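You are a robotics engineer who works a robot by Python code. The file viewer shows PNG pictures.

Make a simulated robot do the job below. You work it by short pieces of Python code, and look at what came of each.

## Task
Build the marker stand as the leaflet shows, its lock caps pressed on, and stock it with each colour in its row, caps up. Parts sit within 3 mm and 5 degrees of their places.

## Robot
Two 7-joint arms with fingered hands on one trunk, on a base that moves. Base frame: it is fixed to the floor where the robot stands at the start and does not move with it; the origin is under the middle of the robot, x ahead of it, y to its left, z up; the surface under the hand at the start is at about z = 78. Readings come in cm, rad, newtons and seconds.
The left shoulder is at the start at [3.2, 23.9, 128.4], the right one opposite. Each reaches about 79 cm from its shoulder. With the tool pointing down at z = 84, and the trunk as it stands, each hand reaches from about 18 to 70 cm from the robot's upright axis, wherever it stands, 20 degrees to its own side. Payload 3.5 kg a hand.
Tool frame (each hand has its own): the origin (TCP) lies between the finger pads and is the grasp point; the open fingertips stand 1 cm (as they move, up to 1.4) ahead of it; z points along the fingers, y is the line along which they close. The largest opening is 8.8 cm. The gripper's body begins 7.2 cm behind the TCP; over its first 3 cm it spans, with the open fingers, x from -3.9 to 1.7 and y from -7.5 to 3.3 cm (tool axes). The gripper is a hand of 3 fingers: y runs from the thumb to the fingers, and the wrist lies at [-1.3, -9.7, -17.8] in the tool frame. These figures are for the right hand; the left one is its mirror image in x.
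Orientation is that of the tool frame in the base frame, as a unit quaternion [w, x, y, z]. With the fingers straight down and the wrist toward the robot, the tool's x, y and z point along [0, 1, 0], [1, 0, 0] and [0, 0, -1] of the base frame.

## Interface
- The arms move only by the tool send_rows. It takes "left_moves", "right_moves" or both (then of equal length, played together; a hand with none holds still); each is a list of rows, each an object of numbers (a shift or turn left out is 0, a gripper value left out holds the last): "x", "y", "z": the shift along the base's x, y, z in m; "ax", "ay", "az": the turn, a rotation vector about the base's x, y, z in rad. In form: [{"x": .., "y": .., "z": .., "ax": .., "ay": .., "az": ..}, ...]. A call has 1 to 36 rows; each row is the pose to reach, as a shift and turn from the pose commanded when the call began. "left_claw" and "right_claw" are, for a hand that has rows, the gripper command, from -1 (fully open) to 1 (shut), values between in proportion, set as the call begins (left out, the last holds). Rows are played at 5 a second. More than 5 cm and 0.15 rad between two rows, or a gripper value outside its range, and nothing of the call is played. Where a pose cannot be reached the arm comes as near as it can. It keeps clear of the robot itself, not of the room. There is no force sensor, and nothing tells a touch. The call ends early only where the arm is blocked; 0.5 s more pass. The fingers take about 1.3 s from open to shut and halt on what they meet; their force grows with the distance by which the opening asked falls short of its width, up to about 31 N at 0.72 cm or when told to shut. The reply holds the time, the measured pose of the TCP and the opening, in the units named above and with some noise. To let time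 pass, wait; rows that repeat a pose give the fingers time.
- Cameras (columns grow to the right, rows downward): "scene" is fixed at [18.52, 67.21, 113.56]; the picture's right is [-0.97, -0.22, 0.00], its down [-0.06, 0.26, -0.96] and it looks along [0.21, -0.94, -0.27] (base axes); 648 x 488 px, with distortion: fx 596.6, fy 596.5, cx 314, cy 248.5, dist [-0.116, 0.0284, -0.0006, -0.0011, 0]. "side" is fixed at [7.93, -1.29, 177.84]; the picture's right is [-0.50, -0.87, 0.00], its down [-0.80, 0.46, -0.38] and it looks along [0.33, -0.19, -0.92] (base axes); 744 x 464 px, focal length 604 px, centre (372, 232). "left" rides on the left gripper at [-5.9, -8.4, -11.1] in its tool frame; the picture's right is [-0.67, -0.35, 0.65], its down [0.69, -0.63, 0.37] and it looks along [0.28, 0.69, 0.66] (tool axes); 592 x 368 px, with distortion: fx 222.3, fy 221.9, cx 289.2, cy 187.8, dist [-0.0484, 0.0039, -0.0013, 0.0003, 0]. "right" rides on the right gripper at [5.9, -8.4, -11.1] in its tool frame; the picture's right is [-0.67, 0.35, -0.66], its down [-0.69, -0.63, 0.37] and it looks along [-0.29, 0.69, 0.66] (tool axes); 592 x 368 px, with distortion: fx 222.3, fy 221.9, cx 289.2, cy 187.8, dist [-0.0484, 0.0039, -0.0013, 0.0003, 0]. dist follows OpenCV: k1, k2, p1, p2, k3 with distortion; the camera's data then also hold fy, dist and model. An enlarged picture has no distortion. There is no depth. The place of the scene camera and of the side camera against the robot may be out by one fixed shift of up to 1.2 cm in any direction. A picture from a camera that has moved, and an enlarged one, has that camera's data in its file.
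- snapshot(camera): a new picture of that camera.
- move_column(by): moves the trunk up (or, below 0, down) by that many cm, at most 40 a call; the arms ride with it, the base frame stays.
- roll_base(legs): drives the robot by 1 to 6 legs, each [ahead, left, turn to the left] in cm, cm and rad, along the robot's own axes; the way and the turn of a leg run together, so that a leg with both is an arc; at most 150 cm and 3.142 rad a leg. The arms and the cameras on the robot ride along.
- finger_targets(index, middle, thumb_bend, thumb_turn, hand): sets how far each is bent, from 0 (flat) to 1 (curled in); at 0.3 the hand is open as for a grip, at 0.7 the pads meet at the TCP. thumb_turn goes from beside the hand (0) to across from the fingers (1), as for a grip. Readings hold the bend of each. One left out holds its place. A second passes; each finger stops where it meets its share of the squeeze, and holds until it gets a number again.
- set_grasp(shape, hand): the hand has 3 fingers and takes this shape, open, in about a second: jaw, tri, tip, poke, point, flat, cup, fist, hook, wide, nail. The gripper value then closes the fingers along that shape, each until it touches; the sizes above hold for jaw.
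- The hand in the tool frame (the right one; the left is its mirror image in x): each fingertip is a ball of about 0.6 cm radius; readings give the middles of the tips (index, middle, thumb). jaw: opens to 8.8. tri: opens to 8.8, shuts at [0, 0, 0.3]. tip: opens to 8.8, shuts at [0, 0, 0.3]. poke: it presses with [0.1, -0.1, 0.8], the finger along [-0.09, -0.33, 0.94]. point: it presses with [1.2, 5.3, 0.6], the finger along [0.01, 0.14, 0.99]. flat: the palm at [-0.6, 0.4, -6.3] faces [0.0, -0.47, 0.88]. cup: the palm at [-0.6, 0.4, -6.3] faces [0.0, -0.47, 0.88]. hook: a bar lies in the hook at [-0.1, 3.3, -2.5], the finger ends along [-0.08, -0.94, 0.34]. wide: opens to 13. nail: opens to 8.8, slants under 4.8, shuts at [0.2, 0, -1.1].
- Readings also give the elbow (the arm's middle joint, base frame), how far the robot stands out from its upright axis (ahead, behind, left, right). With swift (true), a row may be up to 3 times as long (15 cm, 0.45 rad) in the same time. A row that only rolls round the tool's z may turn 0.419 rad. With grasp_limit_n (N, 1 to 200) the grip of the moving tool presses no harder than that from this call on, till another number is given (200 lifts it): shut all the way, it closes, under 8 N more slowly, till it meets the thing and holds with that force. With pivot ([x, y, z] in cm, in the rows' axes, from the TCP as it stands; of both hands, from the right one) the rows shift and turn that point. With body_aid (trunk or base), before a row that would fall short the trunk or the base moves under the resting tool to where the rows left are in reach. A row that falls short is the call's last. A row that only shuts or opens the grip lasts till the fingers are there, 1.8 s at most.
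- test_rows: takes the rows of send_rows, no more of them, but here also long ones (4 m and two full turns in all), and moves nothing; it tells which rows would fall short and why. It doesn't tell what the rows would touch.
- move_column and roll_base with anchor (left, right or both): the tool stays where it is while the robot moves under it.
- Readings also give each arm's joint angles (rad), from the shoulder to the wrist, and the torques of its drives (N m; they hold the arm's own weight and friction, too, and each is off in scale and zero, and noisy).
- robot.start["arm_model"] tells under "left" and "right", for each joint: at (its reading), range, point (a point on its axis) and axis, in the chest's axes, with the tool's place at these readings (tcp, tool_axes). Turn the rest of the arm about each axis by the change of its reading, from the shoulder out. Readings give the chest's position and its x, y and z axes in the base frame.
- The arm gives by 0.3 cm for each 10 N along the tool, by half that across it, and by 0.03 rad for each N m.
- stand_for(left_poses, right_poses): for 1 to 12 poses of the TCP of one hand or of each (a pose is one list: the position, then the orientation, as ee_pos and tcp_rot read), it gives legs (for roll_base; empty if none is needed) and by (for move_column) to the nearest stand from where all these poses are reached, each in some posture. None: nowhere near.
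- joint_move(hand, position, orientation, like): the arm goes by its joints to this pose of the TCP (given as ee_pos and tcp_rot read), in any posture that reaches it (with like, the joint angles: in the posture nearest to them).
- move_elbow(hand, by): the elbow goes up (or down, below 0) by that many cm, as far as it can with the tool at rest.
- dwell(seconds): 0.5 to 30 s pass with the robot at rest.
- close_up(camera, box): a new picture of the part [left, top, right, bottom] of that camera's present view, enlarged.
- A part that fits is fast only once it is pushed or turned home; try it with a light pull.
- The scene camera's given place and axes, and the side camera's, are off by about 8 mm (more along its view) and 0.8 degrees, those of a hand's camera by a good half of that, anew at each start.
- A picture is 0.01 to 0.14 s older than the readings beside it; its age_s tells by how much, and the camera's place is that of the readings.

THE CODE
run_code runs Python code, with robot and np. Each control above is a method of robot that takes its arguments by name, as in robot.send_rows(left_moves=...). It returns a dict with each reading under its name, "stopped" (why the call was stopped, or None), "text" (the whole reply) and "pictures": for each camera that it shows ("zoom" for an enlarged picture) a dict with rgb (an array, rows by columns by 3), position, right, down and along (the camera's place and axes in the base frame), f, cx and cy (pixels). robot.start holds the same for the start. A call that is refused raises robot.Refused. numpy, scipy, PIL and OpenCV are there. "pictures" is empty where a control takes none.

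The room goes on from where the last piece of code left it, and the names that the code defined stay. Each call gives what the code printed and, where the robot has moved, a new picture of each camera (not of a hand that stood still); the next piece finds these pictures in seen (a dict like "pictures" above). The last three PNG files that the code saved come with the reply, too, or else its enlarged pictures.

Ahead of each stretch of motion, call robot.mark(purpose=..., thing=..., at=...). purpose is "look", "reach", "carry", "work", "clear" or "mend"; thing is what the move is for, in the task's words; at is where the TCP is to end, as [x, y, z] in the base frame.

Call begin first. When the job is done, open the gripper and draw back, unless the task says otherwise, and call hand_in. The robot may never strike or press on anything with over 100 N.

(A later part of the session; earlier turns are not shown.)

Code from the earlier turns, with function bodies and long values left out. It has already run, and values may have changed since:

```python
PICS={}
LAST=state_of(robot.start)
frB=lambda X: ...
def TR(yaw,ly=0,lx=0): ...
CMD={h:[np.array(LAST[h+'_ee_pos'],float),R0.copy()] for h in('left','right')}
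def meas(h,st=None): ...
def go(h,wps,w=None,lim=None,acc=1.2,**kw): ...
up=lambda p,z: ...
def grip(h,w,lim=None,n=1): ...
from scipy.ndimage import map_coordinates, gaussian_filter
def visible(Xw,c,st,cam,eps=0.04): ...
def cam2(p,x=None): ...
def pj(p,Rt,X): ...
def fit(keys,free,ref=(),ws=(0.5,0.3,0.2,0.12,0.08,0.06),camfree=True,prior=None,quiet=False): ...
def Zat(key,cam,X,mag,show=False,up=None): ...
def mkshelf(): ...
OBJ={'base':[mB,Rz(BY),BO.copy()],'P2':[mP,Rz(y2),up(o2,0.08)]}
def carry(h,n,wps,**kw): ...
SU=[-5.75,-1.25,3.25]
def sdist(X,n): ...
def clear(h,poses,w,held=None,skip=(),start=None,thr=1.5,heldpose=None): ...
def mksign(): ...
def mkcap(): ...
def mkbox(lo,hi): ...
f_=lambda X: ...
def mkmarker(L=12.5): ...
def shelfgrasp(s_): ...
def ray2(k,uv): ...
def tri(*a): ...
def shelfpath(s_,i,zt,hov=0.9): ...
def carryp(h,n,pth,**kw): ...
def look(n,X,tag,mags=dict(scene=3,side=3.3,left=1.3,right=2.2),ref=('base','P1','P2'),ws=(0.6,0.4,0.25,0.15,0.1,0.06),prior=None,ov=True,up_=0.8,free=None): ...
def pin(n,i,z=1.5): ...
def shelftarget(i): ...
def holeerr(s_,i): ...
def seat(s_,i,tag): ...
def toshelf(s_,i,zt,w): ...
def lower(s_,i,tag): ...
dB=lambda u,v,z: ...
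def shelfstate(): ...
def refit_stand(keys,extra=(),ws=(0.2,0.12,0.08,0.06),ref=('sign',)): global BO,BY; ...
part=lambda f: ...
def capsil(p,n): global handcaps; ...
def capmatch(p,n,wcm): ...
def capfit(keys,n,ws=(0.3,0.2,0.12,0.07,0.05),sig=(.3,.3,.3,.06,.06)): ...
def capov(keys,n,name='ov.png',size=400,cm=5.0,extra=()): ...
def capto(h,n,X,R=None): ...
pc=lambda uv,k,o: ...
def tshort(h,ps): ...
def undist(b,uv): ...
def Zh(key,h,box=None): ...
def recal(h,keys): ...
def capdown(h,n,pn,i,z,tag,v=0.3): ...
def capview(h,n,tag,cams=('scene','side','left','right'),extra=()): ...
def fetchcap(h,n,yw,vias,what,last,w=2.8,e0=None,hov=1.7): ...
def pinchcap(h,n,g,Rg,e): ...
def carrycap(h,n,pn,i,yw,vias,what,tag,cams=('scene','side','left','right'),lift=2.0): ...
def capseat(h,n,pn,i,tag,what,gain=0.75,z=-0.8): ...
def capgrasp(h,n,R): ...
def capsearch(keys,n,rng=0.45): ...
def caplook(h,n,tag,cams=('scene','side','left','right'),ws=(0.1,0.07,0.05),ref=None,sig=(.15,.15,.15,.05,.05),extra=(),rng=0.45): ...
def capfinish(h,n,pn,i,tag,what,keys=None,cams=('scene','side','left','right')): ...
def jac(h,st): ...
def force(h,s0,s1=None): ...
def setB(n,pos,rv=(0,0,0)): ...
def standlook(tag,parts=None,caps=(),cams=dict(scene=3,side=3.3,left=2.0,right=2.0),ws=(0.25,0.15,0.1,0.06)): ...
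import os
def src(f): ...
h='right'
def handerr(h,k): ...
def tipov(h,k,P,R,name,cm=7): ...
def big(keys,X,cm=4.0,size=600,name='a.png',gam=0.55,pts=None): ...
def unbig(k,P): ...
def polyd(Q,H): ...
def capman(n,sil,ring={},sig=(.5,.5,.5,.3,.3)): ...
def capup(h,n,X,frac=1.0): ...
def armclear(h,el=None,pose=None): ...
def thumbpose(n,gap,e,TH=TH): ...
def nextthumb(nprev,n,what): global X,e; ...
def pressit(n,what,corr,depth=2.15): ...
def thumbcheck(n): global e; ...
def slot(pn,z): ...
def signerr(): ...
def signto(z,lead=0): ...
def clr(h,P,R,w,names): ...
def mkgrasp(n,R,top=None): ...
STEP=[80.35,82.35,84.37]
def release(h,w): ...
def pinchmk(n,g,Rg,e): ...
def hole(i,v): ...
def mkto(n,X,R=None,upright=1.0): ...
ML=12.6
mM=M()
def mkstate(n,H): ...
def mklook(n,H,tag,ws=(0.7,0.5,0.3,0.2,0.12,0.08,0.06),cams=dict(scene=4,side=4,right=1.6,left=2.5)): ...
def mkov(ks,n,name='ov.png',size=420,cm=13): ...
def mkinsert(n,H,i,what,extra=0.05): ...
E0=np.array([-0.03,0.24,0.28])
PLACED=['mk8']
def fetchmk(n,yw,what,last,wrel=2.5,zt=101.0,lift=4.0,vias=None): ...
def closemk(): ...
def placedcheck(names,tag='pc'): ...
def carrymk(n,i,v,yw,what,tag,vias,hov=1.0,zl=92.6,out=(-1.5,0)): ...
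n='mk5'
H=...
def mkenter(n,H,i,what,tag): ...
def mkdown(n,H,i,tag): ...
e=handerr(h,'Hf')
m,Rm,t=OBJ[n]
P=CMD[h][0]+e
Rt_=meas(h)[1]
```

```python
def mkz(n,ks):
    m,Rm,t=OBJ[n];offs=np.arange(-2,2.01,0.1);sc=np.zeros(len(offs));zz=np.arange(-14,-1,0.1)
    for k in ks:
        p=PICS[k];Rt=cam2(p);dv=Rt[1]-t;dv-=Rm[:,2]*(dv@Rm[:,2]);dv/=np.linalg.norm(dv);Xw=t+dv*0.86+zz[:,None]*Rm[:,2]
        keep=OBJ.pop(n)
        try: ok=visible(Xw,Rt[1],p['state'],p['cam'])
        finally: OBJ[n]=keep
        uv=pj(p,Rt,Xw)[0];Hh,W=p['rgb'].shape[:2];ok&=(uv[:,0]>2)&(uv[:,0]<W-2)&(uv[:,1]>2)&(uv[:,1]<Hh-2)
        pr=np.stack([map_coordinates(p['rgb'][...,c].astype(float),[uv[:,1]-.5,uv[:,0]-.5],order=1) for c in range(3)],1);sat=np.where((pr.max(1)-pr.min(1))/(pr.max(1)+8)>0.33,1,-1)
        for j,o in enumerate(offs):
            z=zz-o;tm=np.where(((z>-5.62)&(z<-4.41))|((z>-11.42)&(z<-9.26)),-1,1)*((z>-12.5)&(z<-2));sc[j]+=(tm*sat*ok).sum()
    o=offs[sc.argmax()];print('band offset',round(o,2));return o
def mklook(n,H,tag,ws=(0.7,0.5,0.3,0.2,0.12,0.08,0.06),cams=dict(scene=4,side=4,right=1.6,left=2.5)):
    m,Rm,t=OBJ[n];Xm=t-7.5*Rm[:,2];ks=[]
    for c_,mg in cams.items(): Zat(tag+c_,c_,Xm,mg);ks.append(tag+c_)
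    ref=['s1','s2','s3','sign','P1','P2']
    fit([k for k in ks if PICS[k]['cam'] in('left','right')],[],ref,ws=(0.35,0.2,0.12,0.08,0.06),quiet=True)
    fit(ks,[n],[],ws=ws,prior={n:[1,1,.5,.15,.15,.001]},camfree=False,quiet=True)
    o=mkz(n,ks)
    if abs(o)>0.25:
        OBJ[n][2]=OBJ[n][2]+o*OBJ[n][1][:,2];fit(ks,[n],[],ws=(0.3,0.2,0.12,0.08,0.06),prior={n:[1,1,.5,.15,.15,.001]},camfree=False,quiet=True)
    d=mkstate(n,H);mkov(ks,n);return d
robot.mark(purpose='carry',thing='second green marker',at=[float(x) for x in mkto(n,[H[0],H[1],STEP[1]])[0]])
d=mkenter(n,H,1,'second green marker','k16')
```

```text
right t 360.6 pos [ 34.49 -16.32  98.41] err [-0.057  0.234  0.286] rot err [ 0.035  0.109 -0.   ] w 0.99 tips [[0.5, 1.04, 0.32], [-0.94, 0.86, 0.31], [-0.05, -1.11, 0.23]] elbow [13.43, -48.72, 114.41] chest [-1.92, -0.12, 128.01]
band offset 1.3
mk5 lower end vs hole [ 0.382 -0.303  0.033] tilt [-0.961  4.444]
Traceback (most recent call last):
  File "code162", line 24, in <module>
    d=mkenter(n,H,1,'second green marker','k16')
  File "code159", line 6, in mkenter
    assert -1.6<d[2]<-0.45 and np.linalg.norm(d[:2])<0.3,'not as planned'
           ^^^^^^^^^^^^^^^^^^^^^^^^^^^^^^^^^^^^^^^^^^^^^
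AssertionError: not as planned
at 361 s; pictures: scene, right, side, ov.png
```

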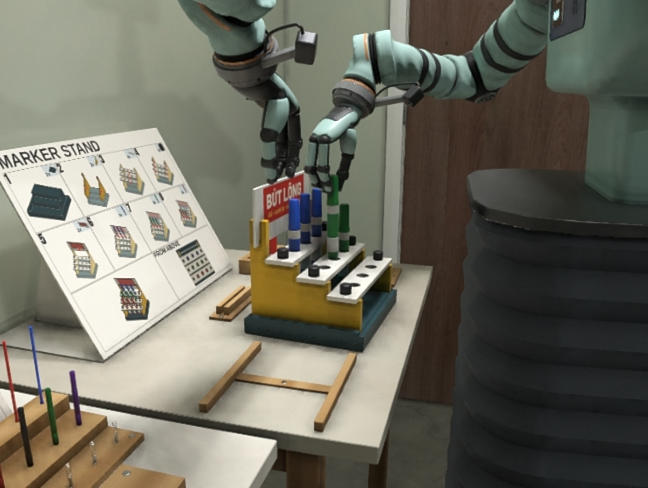

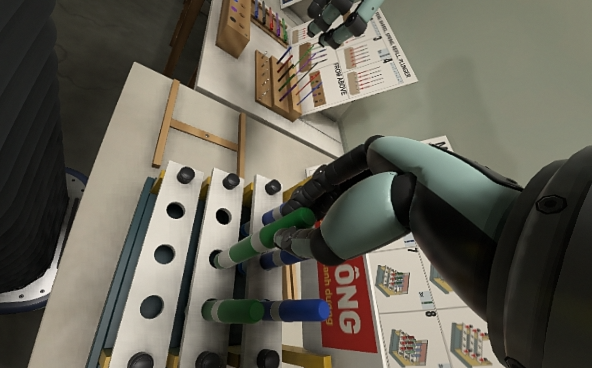

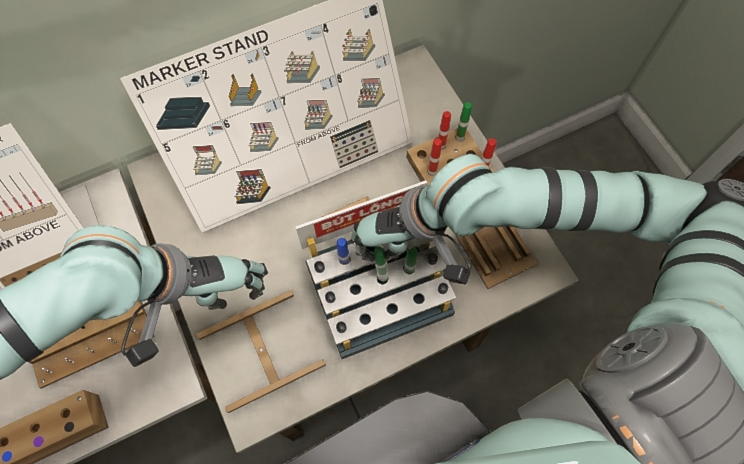

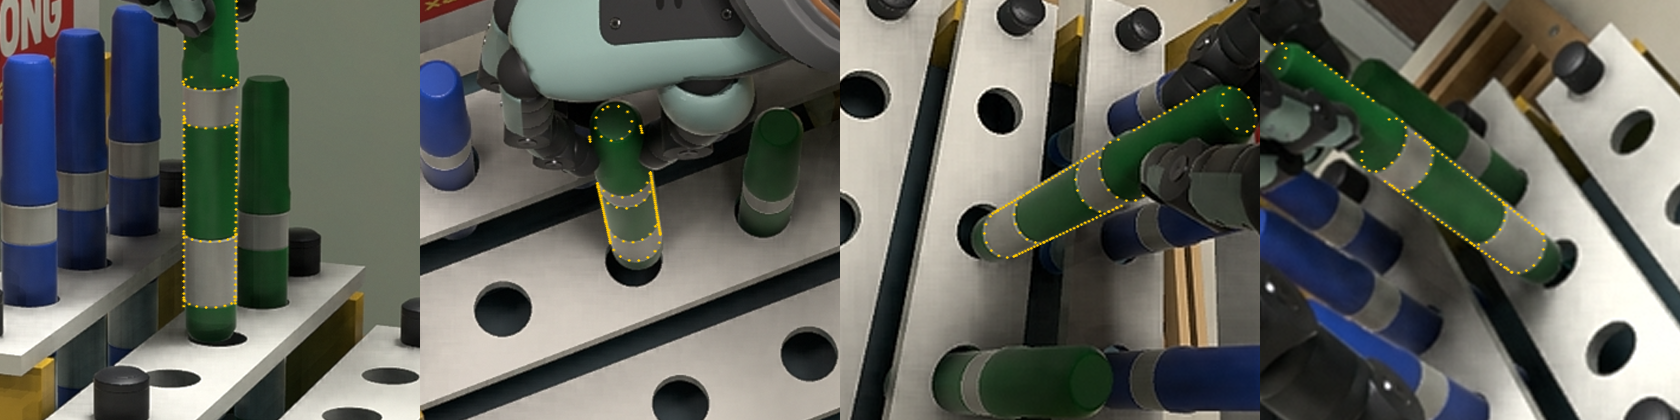

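```python
robot.mark(purpose='mend',thing='second green marker, caught on the rim of its hole',at=[float(x) for x in up(CMD[h][0],0.5)])
grip(h,0.55,lim=6,n=2)
d=mklook(n,H,'k17',ws=(0.4,0.3,0.2,0.12,0.08,0.06))
tg=mkto(n,up(H,0.55),upright=0.5)
carry(h,n,[(up(CMD[h][0],0.4),None,0.3,0.1),(tg[0],tg[1],0.25)]);d=mklook(n,H,'k18',ws=(0.5,0.3,0.2,0.12,0.08,0.06))
```

```text
right t 361.6 pos [ 34.49 -16.32  98.4 ] err [-0.057  0.234  0.276] rot err [ 0.144  0.074 -0.   ] w 0.73 tips [[0.55, 0.88, 0.25], [-0.86, 0.79, 0.31], [-0.07, -1.04, 0.19]] elbow [13.43, -48.72, 114.41] chest [-1.91, -0.13, 128.01]
band offset 0.1
mk5 lower end vs hole [-0.024  0.058  0.002] tilt [1.271 2.513]
right t 362.7 pos [ 34.32 -16.65  99.04] err [-0.094  0.18   0.361] rot err [-0.099 -0.022  0.108] w 0.61 tips [[0.55, 0.88, 0.25], [-0.86, 0.79, 0.31], [-0.07, -1.04, 0.19]] elbow [13.11, -49.17, 114.98] chest [-1.93, -0.14, 128.01]
band offset 0.1
mk5 lower end vs hole [ 0.075 -0.047  0.531] tilt [0.547 1.637]
at 363 s; pictures: scene, right, side, ov.png
```

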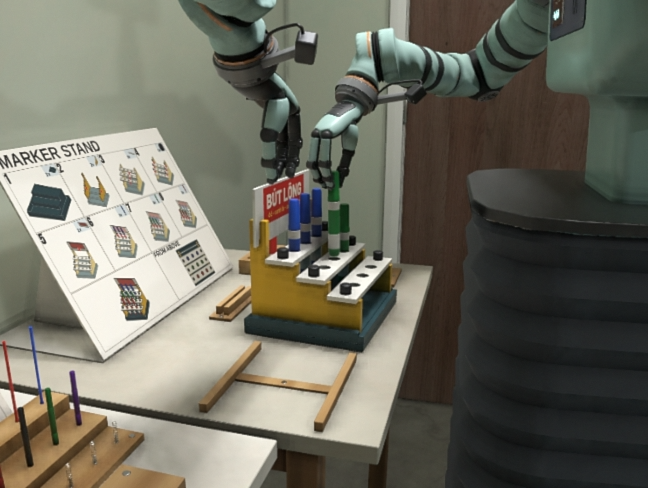

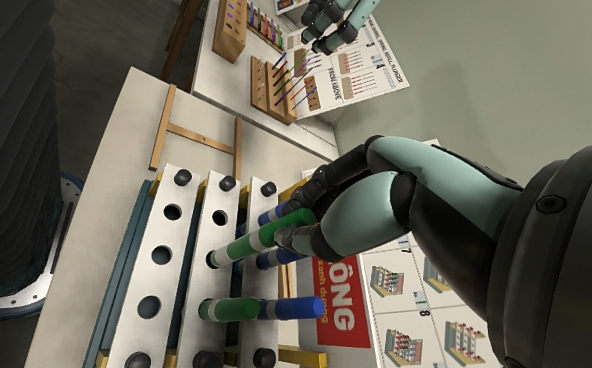

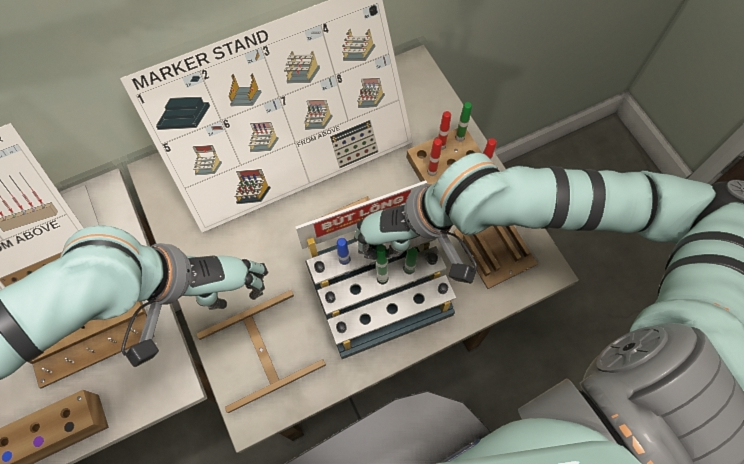

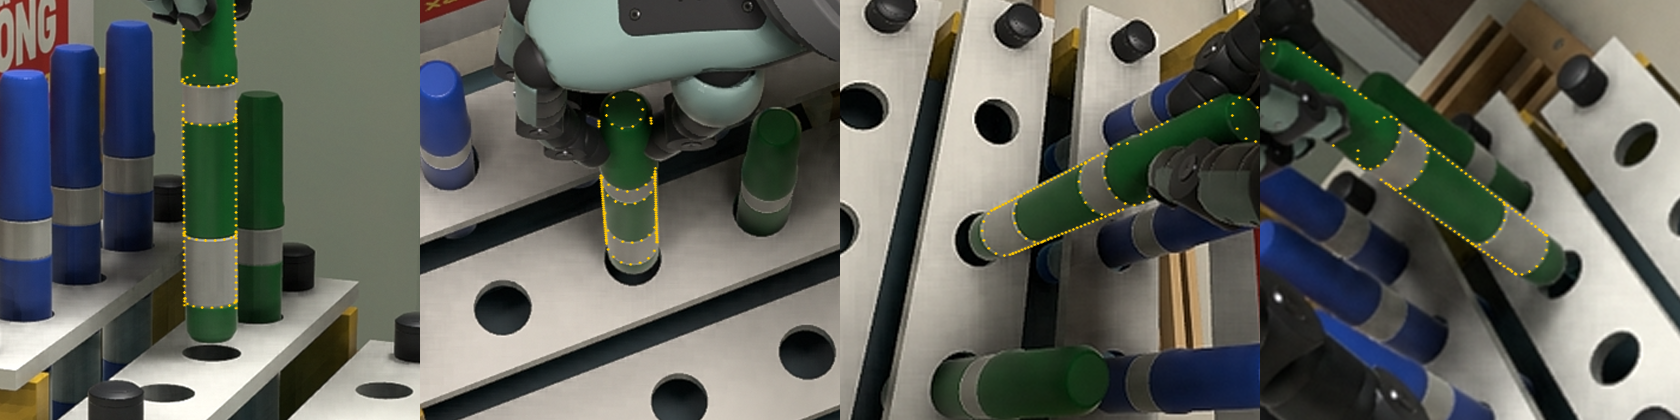

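```python
robot.mark(purpose='carry',thing='second green marker',at=[float(x) for x in mkto(n,[H[0],H[1],STEP[1]])[0]])
t0=mkto(n,up(H,0.25),CMD[h][1]);t1=mkto(n,up(H,-0.8),CMD[h][1])
carry(h,n,[(t0[0],t0[1],0.35,0.1),(t1[0],t1[1],0.35)],acc=0.4)
d=mklook(n,H,'k19',ws=(0.6,0.4,0.3,0.2,0.12,0.08,0.06))
t3=mkto(n,[H[0],H[1],82.35],upright=0.6);top=t3[0]+t3[1]@CMD[h][1].T@(OBJ[n][2]-CMD[h][0]);t3=(t3[0]+0.8*np.array([H[0]-top[0],H[1]-top[1],0]),t3[1])
for w in (1.0,2.2): print(w,clr(h,t3[0]+E0,t3[1],w,PLACED+['sign']))
```

```text
right t 363.8 pos [ 34.37 -16.54  97.61] err [0.024 0.233 0.262] rot err [-0.099 -0.022  0.108] w 0.62 tips [[0.55, 0.88, 0.25], [-1.07, 0.72, 0.29], [-0.07, -1.04, 0.19]] elbow [12.41, -49.05, 114.09] chest [-1.92, -0.13, 128.01]
band offset 0.1
mk5 lower end vs hole [ 0.076 -0.033 -0.758] tilt [-0.153  1.909]
1.0 (0.96, 'mk1', 9)
2.2 (0.68, 'mk1', 9)
at 364 s; pictures: scene, right, side, ov.png
```

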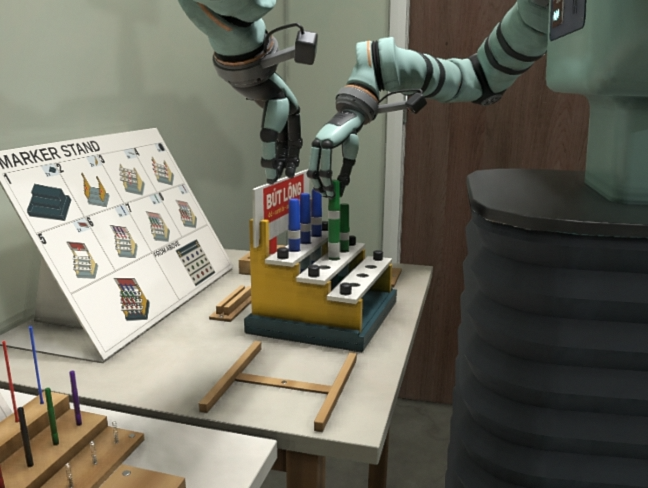

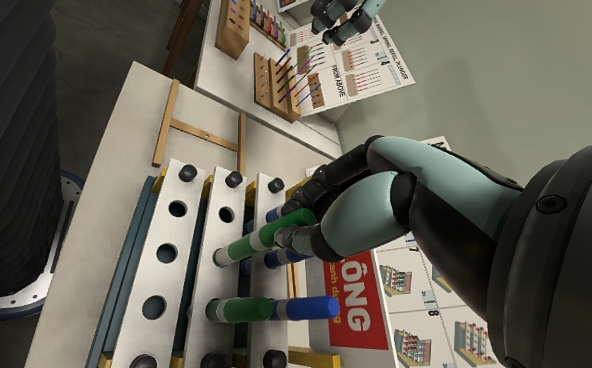

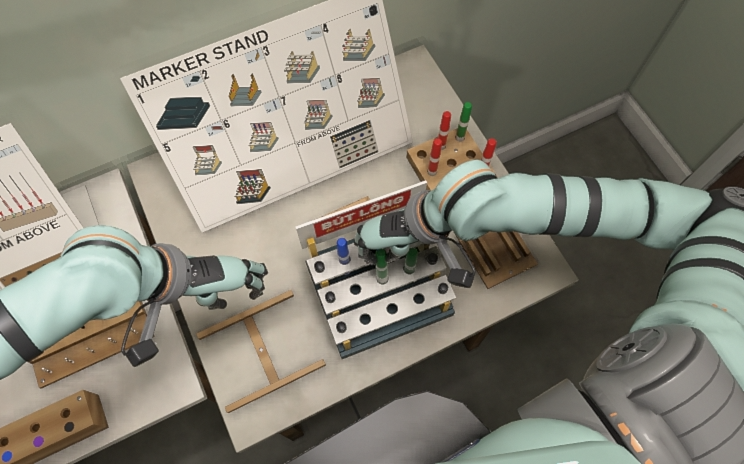

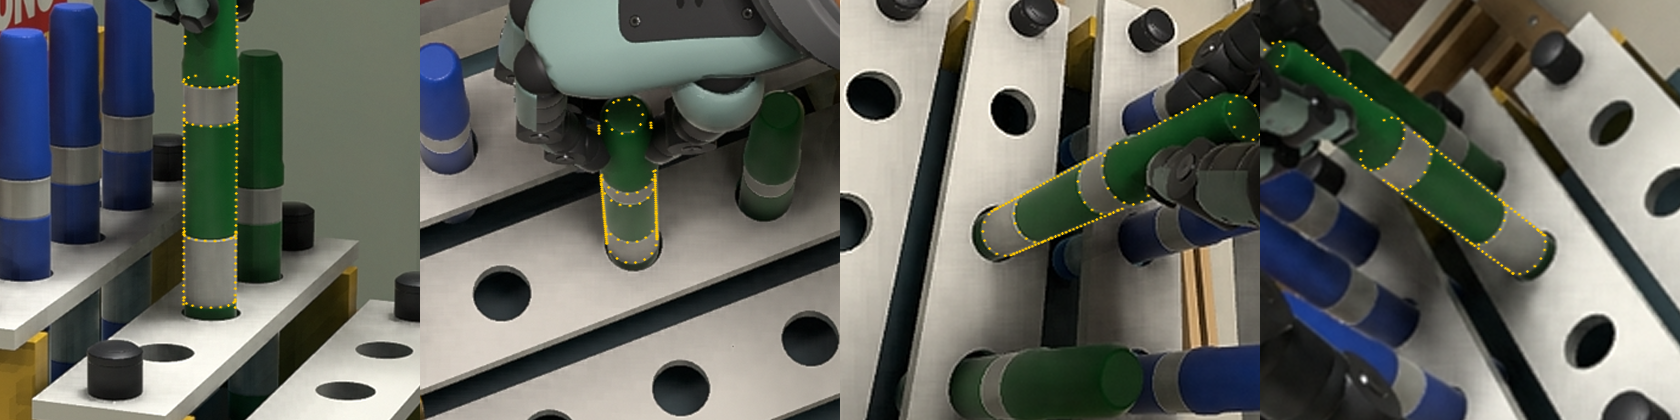

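```python
d=mkdown(n,H,1,'k20');os.replace('ov.png','ov0.png')
assert abs(d[2]+5.08)<0.3
n='mk3';g,Rg,e,d=fetchmk(n,28,'third green marker','second green marker',wrel=2.3,lift=6.0,vias=[(frB([0.5,-12,100.3]),None,3.5,4.0),(frB([12,-21,98.5]),TR(32),3.5,4.0)])
placedcheck(PLACED)
```

```text
rows 1 clearances {('hand', 'mk1'): (0.66, 0, 'seg9'), ('hand', 'mk7'): (0.83, 0, 'seg12')}
right t 365.3 pos [ 34.24 -16.89  93.29] err [-0.014  0.186  0.32 ] rot err [0.204 0.054 0.228] w 0.62 tips [[0.55, 0.88, 0.25], [-1.07, 0.72, 0.29], [-0.07, -1.04, 0.19]] elbow [11.08, -48.35, 112.17] chest [-1.94, -0.14, 128.02]
force [ 2.767  2.32  -1.94 ]
band offset 0.1
mk5 lower end vs hole [-0.021 -0.124 -5.077] tilt [0.259 0.775]
rows 21 clearances {('hand', 'mk1'): (0.72, 0, 'seg9'), ('hand', 'mk6'): (1.45, 0, 'seg7'), ('hand', 'mk7'): (0.87, 0, 'seg12'), ('hand', 'mk5'): (0.29, 0, 'seg10'), ('hand', 'mk2'): (1.23, 20, 'seg2')}
every row is in reac
right t 366.7 pos [ 34.25 -16.9   93.28] err [-0.004  0.176  0.31 ] rot err [ 0.059 -0.017  0.116] w 2.08 tips [[0.52, 1.81, 0.29], [-1.0, 1.71, 0.3], [0.01, -1.8, 0.34]] elbow [11.08, -48.35, 112.17] chest [-1.93, -0.13, 128.01]
right t 372.1 pos [ 52.82 -44.11  90.38] err [0.094 0.269 0.403] rot err [-0.236  0.275  0.151] w 2.09 tips [[0.52, 1.81, 0.29], [-1.0, 1.71, 0.3], [0.01, -1.8, 0.34]] elbow [16.59, -47.19, 114.62] chest [-1.89, -0.15, 128.01]
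wrist [ 44.966 -49.759 108.241] {}
hand error [ 0.127  0.177 -0.002] reading error [0.094 0.269 0.403]
TCP vs grasp (tool axes) [-0.129  0.109  0.102]
mk8 top [ 3.276 -4.69  97.021] tilt [ 0.288 -0.166]
mk6 top [ 3.356  0.016 97.012] tilt [0.442 0.333]
mk1 top [ 3.235  4.537 96.999] tilt [ 0.292 -0.004]
mk7 top [-1.209 -4.69  95.009] tilt [0.25  0.219]
mk5 top [-1.246 -0.135 94.994] tilt [ 0.208 -0.242]
at 372 s; pictures: scene, right, side, ov0.png, tr.png
```

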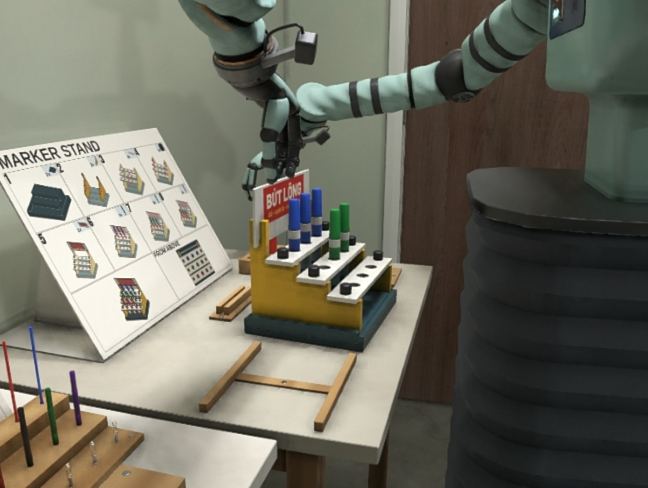

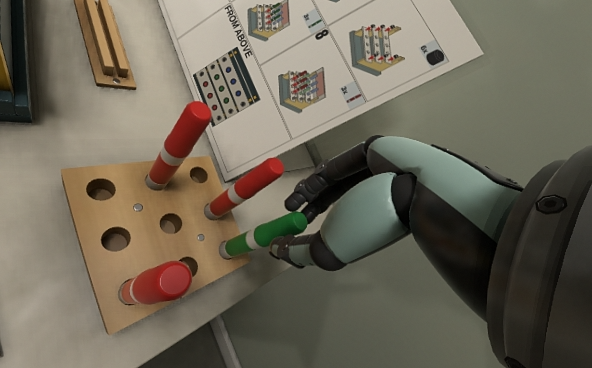

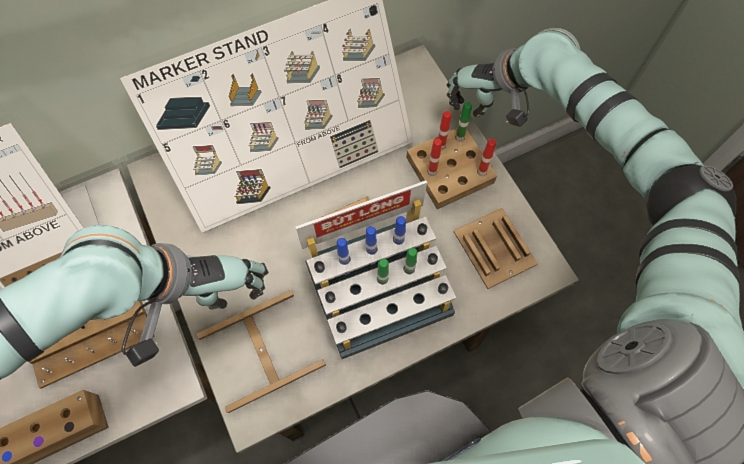

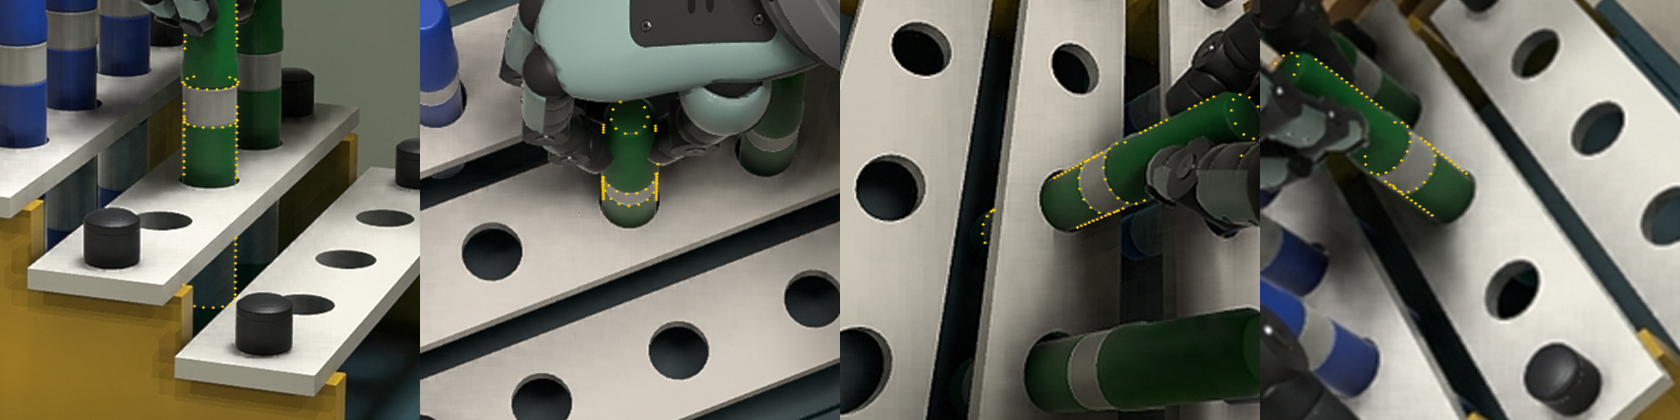

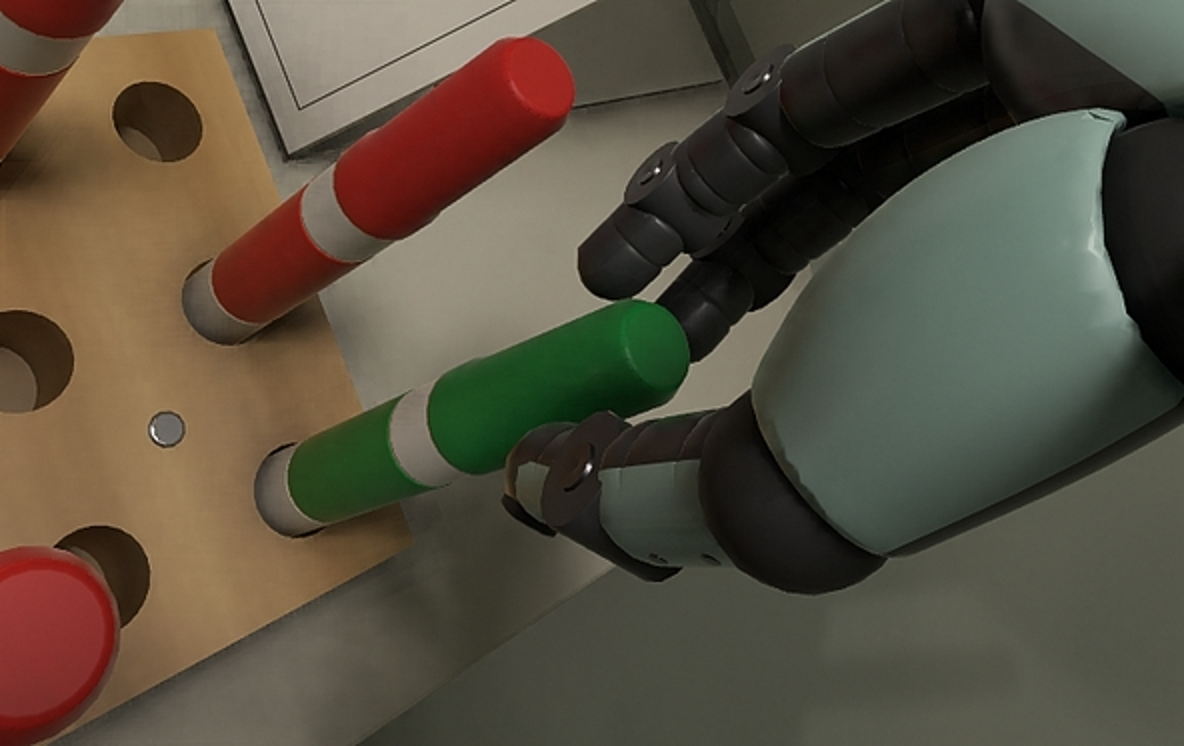

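```python
def closemk(d=None):
    if d is not None and abs(d[0]-0.06)>0.14:
        go(h,[(CMD[h][0]+CMD[h][1]@np.array([0.06-d[0],-0.5*d[1],0.15]),None,0.4)])
    grip(h,0.72,lim=6,n=2)
    if LAST[h+'_grip_width']>1.5: grip(h,None,n=3)
    assert 0.55<LAST[h+'_grip_width']<1.6
top=frB([SU[1],4.5,95.0]);print([(y,clr(h,mkgrasp(None,TR(y),top),TR(y),2.3,PLACED+['sign'])) for y in (40,45,50,55,60)])
closemk(d)
H,d=carrymk(n,1,4.5,50,'third green marker','k21',[(-3.5,-15,92.5,0.6),(-5.7,-6,91.0,0.9),(-5.2,3.2,90.3,1.0)],zl=93.8,out=(-0.5,0),hov=1.0)
```

```text
[(40, (0.68, 'mk1', 8)), (45, (0.96, 'mk1', 7)), (50, (1.23, 'mk1', 7)), (55, (1.1, 'mk5', 12)), (60, (0.92, 'mk5', 12))]
right t 372.6 pos [ 52.53 -44.18  90.22] err [-0.06   0.058  0.393] rot err [-0.236  0.275  0.151] w 2.09 tips [[0.52, 1.81, 0.29], [-1.0, 1.71, 0.3], [0.01, -1.8, 0.34]] elbow [16.35, -47.18, 114.35] chest [-1.89, -0.15, 128.01]
right t 373.9 pos [ 52.52 -44.19  90.2 ] err [-0.07   0.048  0.373] rot err [-0.236  0.275  0.151] w 1.1 tips [[0.43, 0.93, 0.33], [-0.96, 1.23, 0.34], [0.0, -0.99, 0.18]] elbow [16.35, -47.18, 114.35] chest [-1.89, -0.16, 128.01]
rows 25 clearances {('hand', 'mk2'): (1.62, 0, 'seg1'), ('held', 's1'): (1.74, 24), ('held', 's2'): (1.29, 24)}
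(row 21: joint 4 at its end (1 is at the shoulder); short by 2.0 cm and 0.017 rad; another posture of the arm reaches the last pose; )
Traceback (most recent call last):
  File "code166", line 9, in <module>
    H,d=carrymk(n,1,4.5,50,'third green marker','k21',[(-3.5,-15,92.5,0.6),(-5.7,-6,91.0,0.9),(-5.2,3.2,90.3,1.0)],zl=93.8,out=(-0.5,0),hov=1.0)
        ~~~~~~~^^^^^^^^^^^^^^^^^^^^^^^^^^^^^^^^^^^^^^^^^^^^^^^^^^^^^^^^^^^^^^^^^^^^^^^^^^^^^^^^^^^^^^^^^^^^^^^^^^^^^^^^^^^^^^^^^^^^^^^^^^^^^^^^^
  File "code150", line 6, in carrymk
    pth=plan(CMD[h],w,acc=0.8);clear(h,pth[3:],1.4,held=n,skip=['table','blk'],thr=2.0,start=None);assert tshort(h,pth)
                                                                                                          ~~~~~~^^^^^^^
AssertionError
at 374 s; pictures: scene, right, side
```

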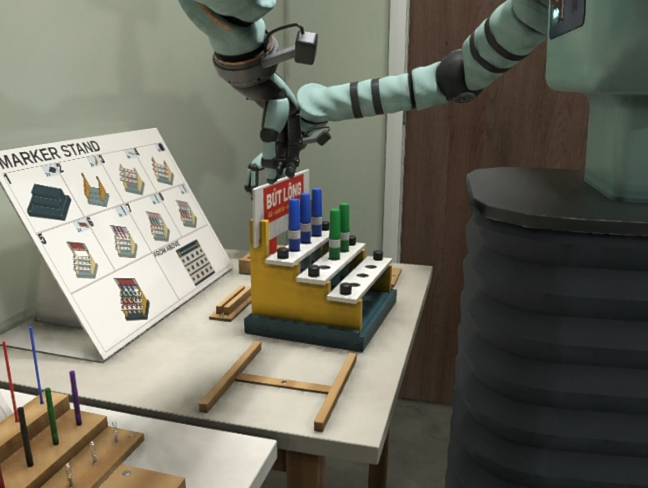

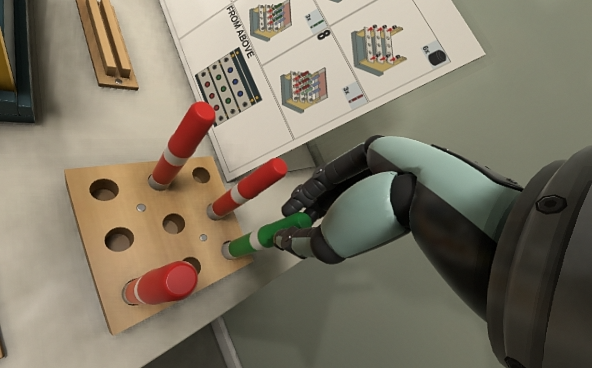

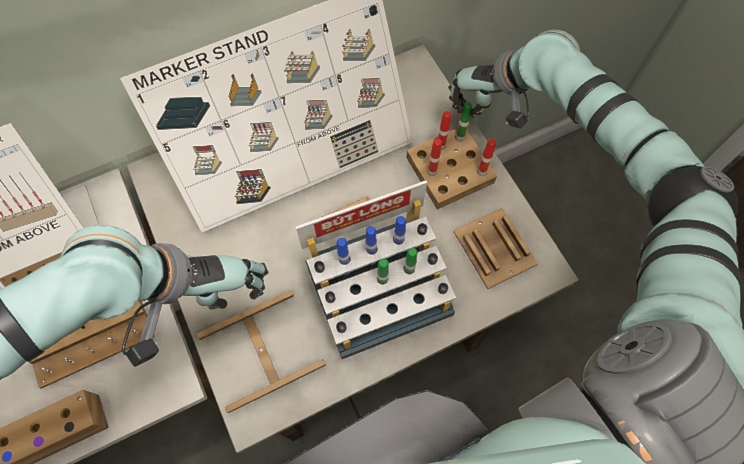

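```python
H,d=carrymk(n,1,4.5,110,'third green marker','k21',[(-3.0,-15,92.5,0.7),(-5.6,-6,91.0,0.95),(-5.2,3.2,90.3,1.0)],zl=93.8,out=(-0.5,0),hov=1.0)
```

```text
rows 25 clearances {('hand', 'mk2'): (1.62, 0, 'seg1'), ('held', 's1'): (1.74, 24), ('held', 's2'): (1.29, 24)}
every row is in reac
right t 380.7 pos [ 34.79 -12.39 100.17] err [-0.045  0.225  0.445] rot err [-0.02   0.113  0.036] w 0.89 tips [[0.54, 1.04, 0.26], [-0.9, 1.05, 0.32], [0.0, -0.99, 0.18]] elbow [21.56, -43.49, 114.07] chest [-1.86, -0.13, 127.82]
band offset 0.1
mk3 lower end vs hole [0.374 0.166 1.098] tilt [-0.756  0.282]
at 381 s; pictures: scene, right, side, ov.png
```

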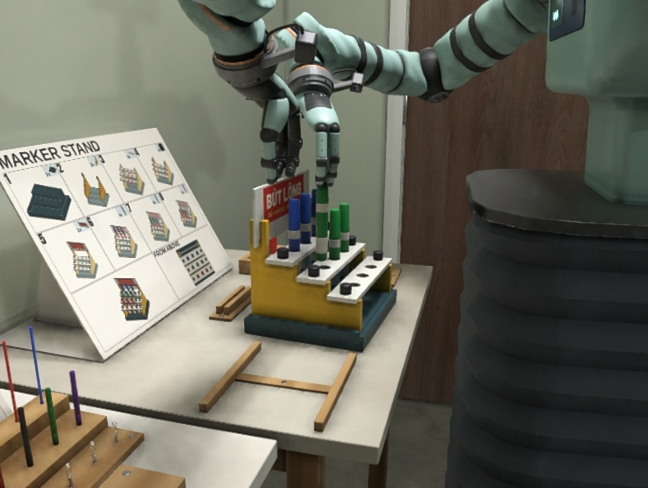

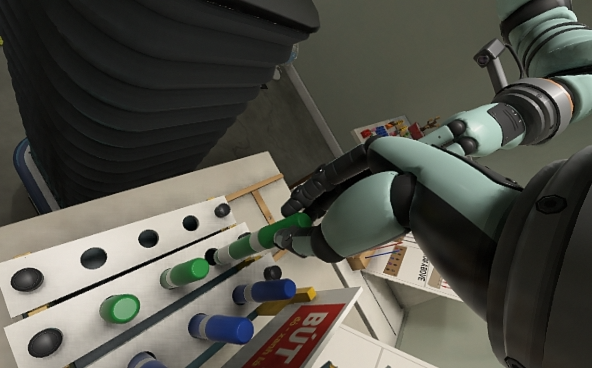

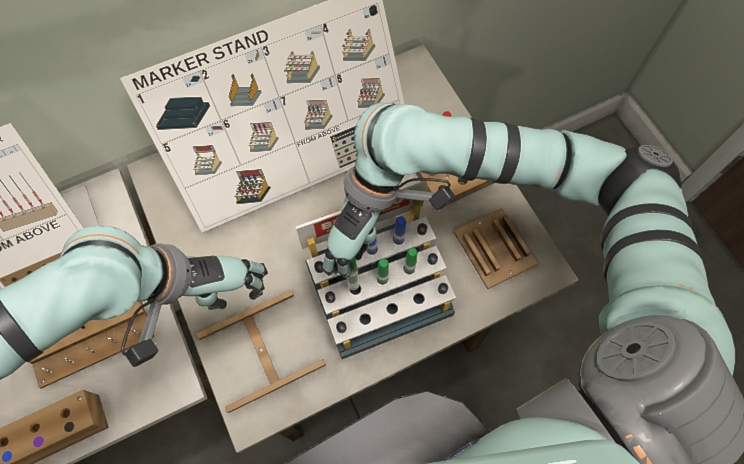

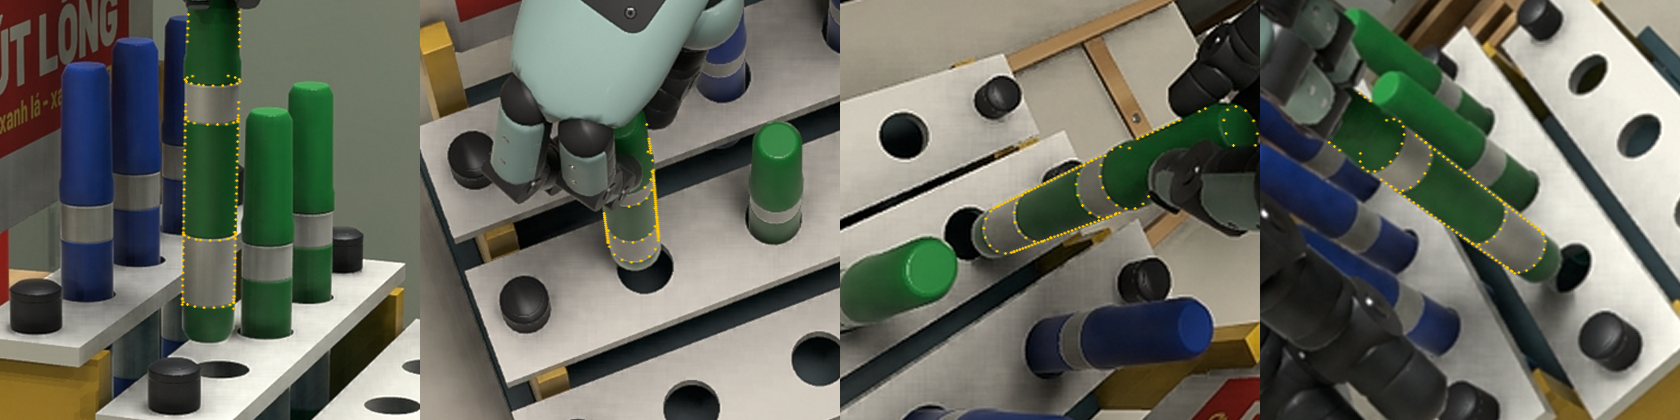

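```python
def mkenter(n,H,i,what,tag):
    d=(OBJ[n][2]-ML*OBJ[n][1][:,2]-H)
    if np.linalg.norm(d[:2])>0.15:
        t0=mkto(n,up(H,0.35),CMD[h][1]);carry(h,n,[(t0[0],t0[1],0.4)],acc=0.5);d=mklook(n,H,tag+'a',ws=(0.4,0.3,0.2,0.12,0.08,0.06))
        assert np.linalg.norm(d[:2])<0.25 and d[2]>0.12,'off'
    t0=mkto(n,up(H,min(0.25,d[2]-0.05)),CMD[h][1]);t1=mkto(n,up(H,-0.8),CMD[h][1])
    carry(h,n,[(t0[0],t0[1],0.3,0.05),(t1[0],t1[1],0.35)],acc=0.4)
    d=mklook(n,H,tag,ws=(0.6,0.4,0.3,0.2,0.12,0.08,0.06))
    assert -1.6<d[2]<-0.45 and np.linalg.norm(d[:2])<0.3,'not as planned'
    return mkdown(n,H,i,tag)
d=mkenter(n,H,1,'third green marker','k22')
```

```text
right t 381.7 pos [ 34.31 -12.55  99.29] err [-0.132  0.177  0.313] rot err [-0.02   0.113 -0.077] w 0.88 tips [[0.54, 1.04, 0.26], [-0.9, 1.05, 0.32], [0.0, -0.99, 0.18]] elbow [21.1, -43.79, 114.03] chest [-1.81, -0.05, 127.93]
band offset 0.1
mk3 lower end vs hole [-0.023 -0.043  0.33 ] tilt [-0.772  0.35 ]
right t 382.9 pos [ 34.38 -12.48  98.08] err [-0.091  0.208  0.233] rot err [-0.04   0.226  0.036] w 0.88 tips [[0.54, 1.04, 0.26], [-0.9, 1.05, 0.32], [0.0, -0.99, 0.18]] elbow [20.71, -43.18, 113.28] chest [-1.81, -0.05, 127.93]
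band offset 0.1
mk3 lower end vs hole [-0.054  0.044 -0.924] tilt [-0.827  0.533]
rows 1 clearances {('hand', 'mk5'): (0.8, 0, 'seg12')}
right t 384.5 pos [ 34.6  -12.59  94.07] err [-0.059  0.27   0.425] rot err [-0.22  -0.069  0.036] w 1.03 tips [[0.54, 1.04, 0.26], [-0.9, 1.05, 0.32], [0.0, -0.99, 0.18]] elbow [19.74, -42.5, 110.76] chest [-1.82, -0.05, 127.93]
force [0.332 0.174 0.525]
band offset 0.1
mk3 lower end vs hole [ 0.159 -0.066 -5.067] tilt [-1.162  0.295]
at 385 s; pictures: scene, right, side, ov.png
```

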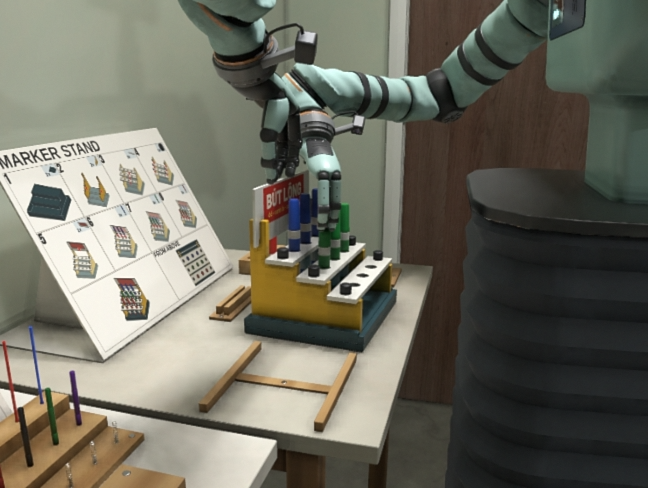

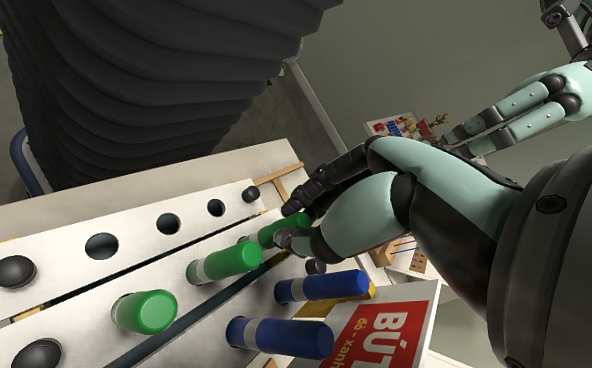

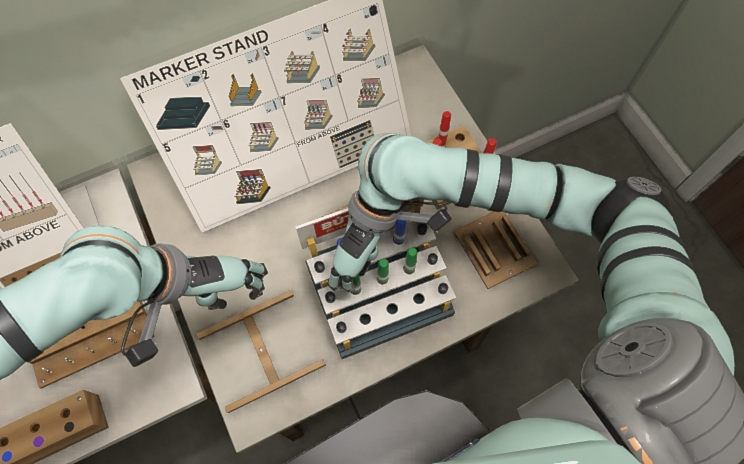

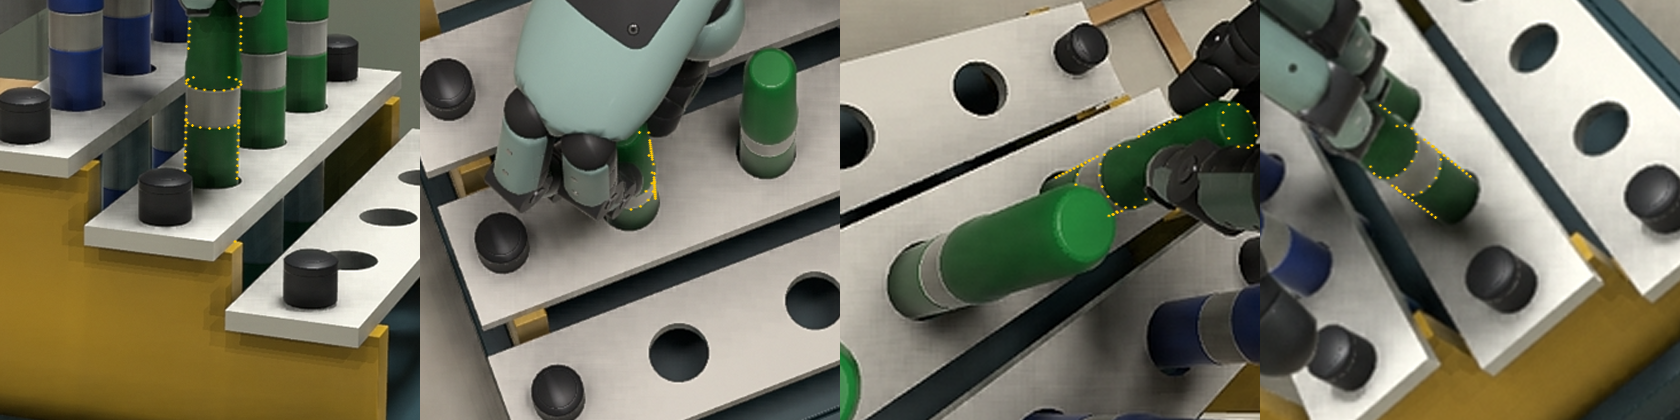

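```python
for order in ((-4.5,0,4.5),(4.5,0,-4.5)):
    pl=[]
    for v in order:
        top=frB([SU[0],v,93.0]);print(v,[(y,clr(h,mkgrasp(None,TR(y),top),TR(y),2.3,PLACED+pl)[0]) for y in (85,95,105,112,120,128,135)])
        nm='tmp%d'%len(pl);OBJ[nm]=[mM,np.eye(3),top];pl.append(nm)
    for nm in pl: OBJ.pop(nm)
E0=np.array([0.02,0.2,0.05])
n='mk9';g,Rg,e,d=fetchmk(n,85,'first red marker','third green marker',wrel=2.4,lift=5.5,vias=[(frB([-1,-10,100.0]),None,3.5,4.0),(frB([8,-21,98]),TR(88),3.5,3.0)])
placedcheck(PLACED)
```

```text
-4.5 [(85, 1.94), (95, 2.6), (105, 2.56), (112, 2.22), (120, 1.81), (128, 1.4), (135, 1.03)]
0 [(85, 0.45), (95, 0.55), (105, 0.81), (112, 1.06), (120, 1.39), (128, 1.41), (135, 1.04)]
4.5 [(85, 0.45), (95, 0.55), (105, 0.81), (112, 1.06), (120, 1.39), (128, 1.39), (135, 1.02)]
4.5 [(85, 2.68), (95, 2.39), (105, 2.02), (112, 1.83), (120, 1.69), (128, 1.39), (135, 1.02)]
0 [(85, 0.33), (95, 0.1), (105, 0.07), (112, 0.18), (120, 0.43), (128, 0.76), (135, 1.04)]
-4.5 [(85, 0.33), (95, 0.1), (105, 0.07), (112, 0.18), (120, 0.43), (128, 0.76), (135, 1.03)]
rows 20 clearances {('hand', 'mk5'): (0.93, 0, 'seg12'), ('hand', 'mk3'): (0.25, 0, 'seg0')}
every row is in reac
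right t 385.8 pos [ 34.61 -12.6   94.08] err [-0.049  0.26   0.435] rot err [-0.22  -0.069  0.036] w 2.42 tips [[0.51, 1.82, 0.26], [-0.84, 1.89, 0.34], [0.03, -1.85, 0.25]] elbow [19.74, -42.5, 110.76] chest [-1.82, -0.05, 127.93]
right t 390.7 pos [ 44.65 -43.73  90.31] err [-0.072  0.279  0.289] rot err [-0.119 -0.109  0.185] w 2.43 tips [[0.51, 1.82, 0.26], [-0.84, 1.89, 0.34], [0.03, -1.85, 0.25]] elbow [17.52, -46.81, 114.63] chest [-1.83, -0.13, 127.66]
wrist [ 45.097 -53.468 108.131] {}
hand error [-0.065  0.286  0.179] reading error [-0.072  0.279  0.289]
TCP vs grasp (tool axes) [ 0.092  0.078 -0.129]
mk8 top [ 3.254 -4.692 97.019] tilt [-0.214 -0.196]
mk6 top [ 3.346  0.017 97.01 ] tilt [0.259 0.369]
mk1 top [ 3.223  4.54  97.   ] tilt [ 0.108 -0.004]
mk7 top [-1.209 -4.691 95.008] tilt [0.252 0.195]
mk5 top [-1.269 -0.117 94.996] tilt [0.078 0.074]
mk3 top [-1.302  4.452 94.991] tilt [-0.657  0.986]
at 391 s; pictures: scene, right, side, tr.png
```

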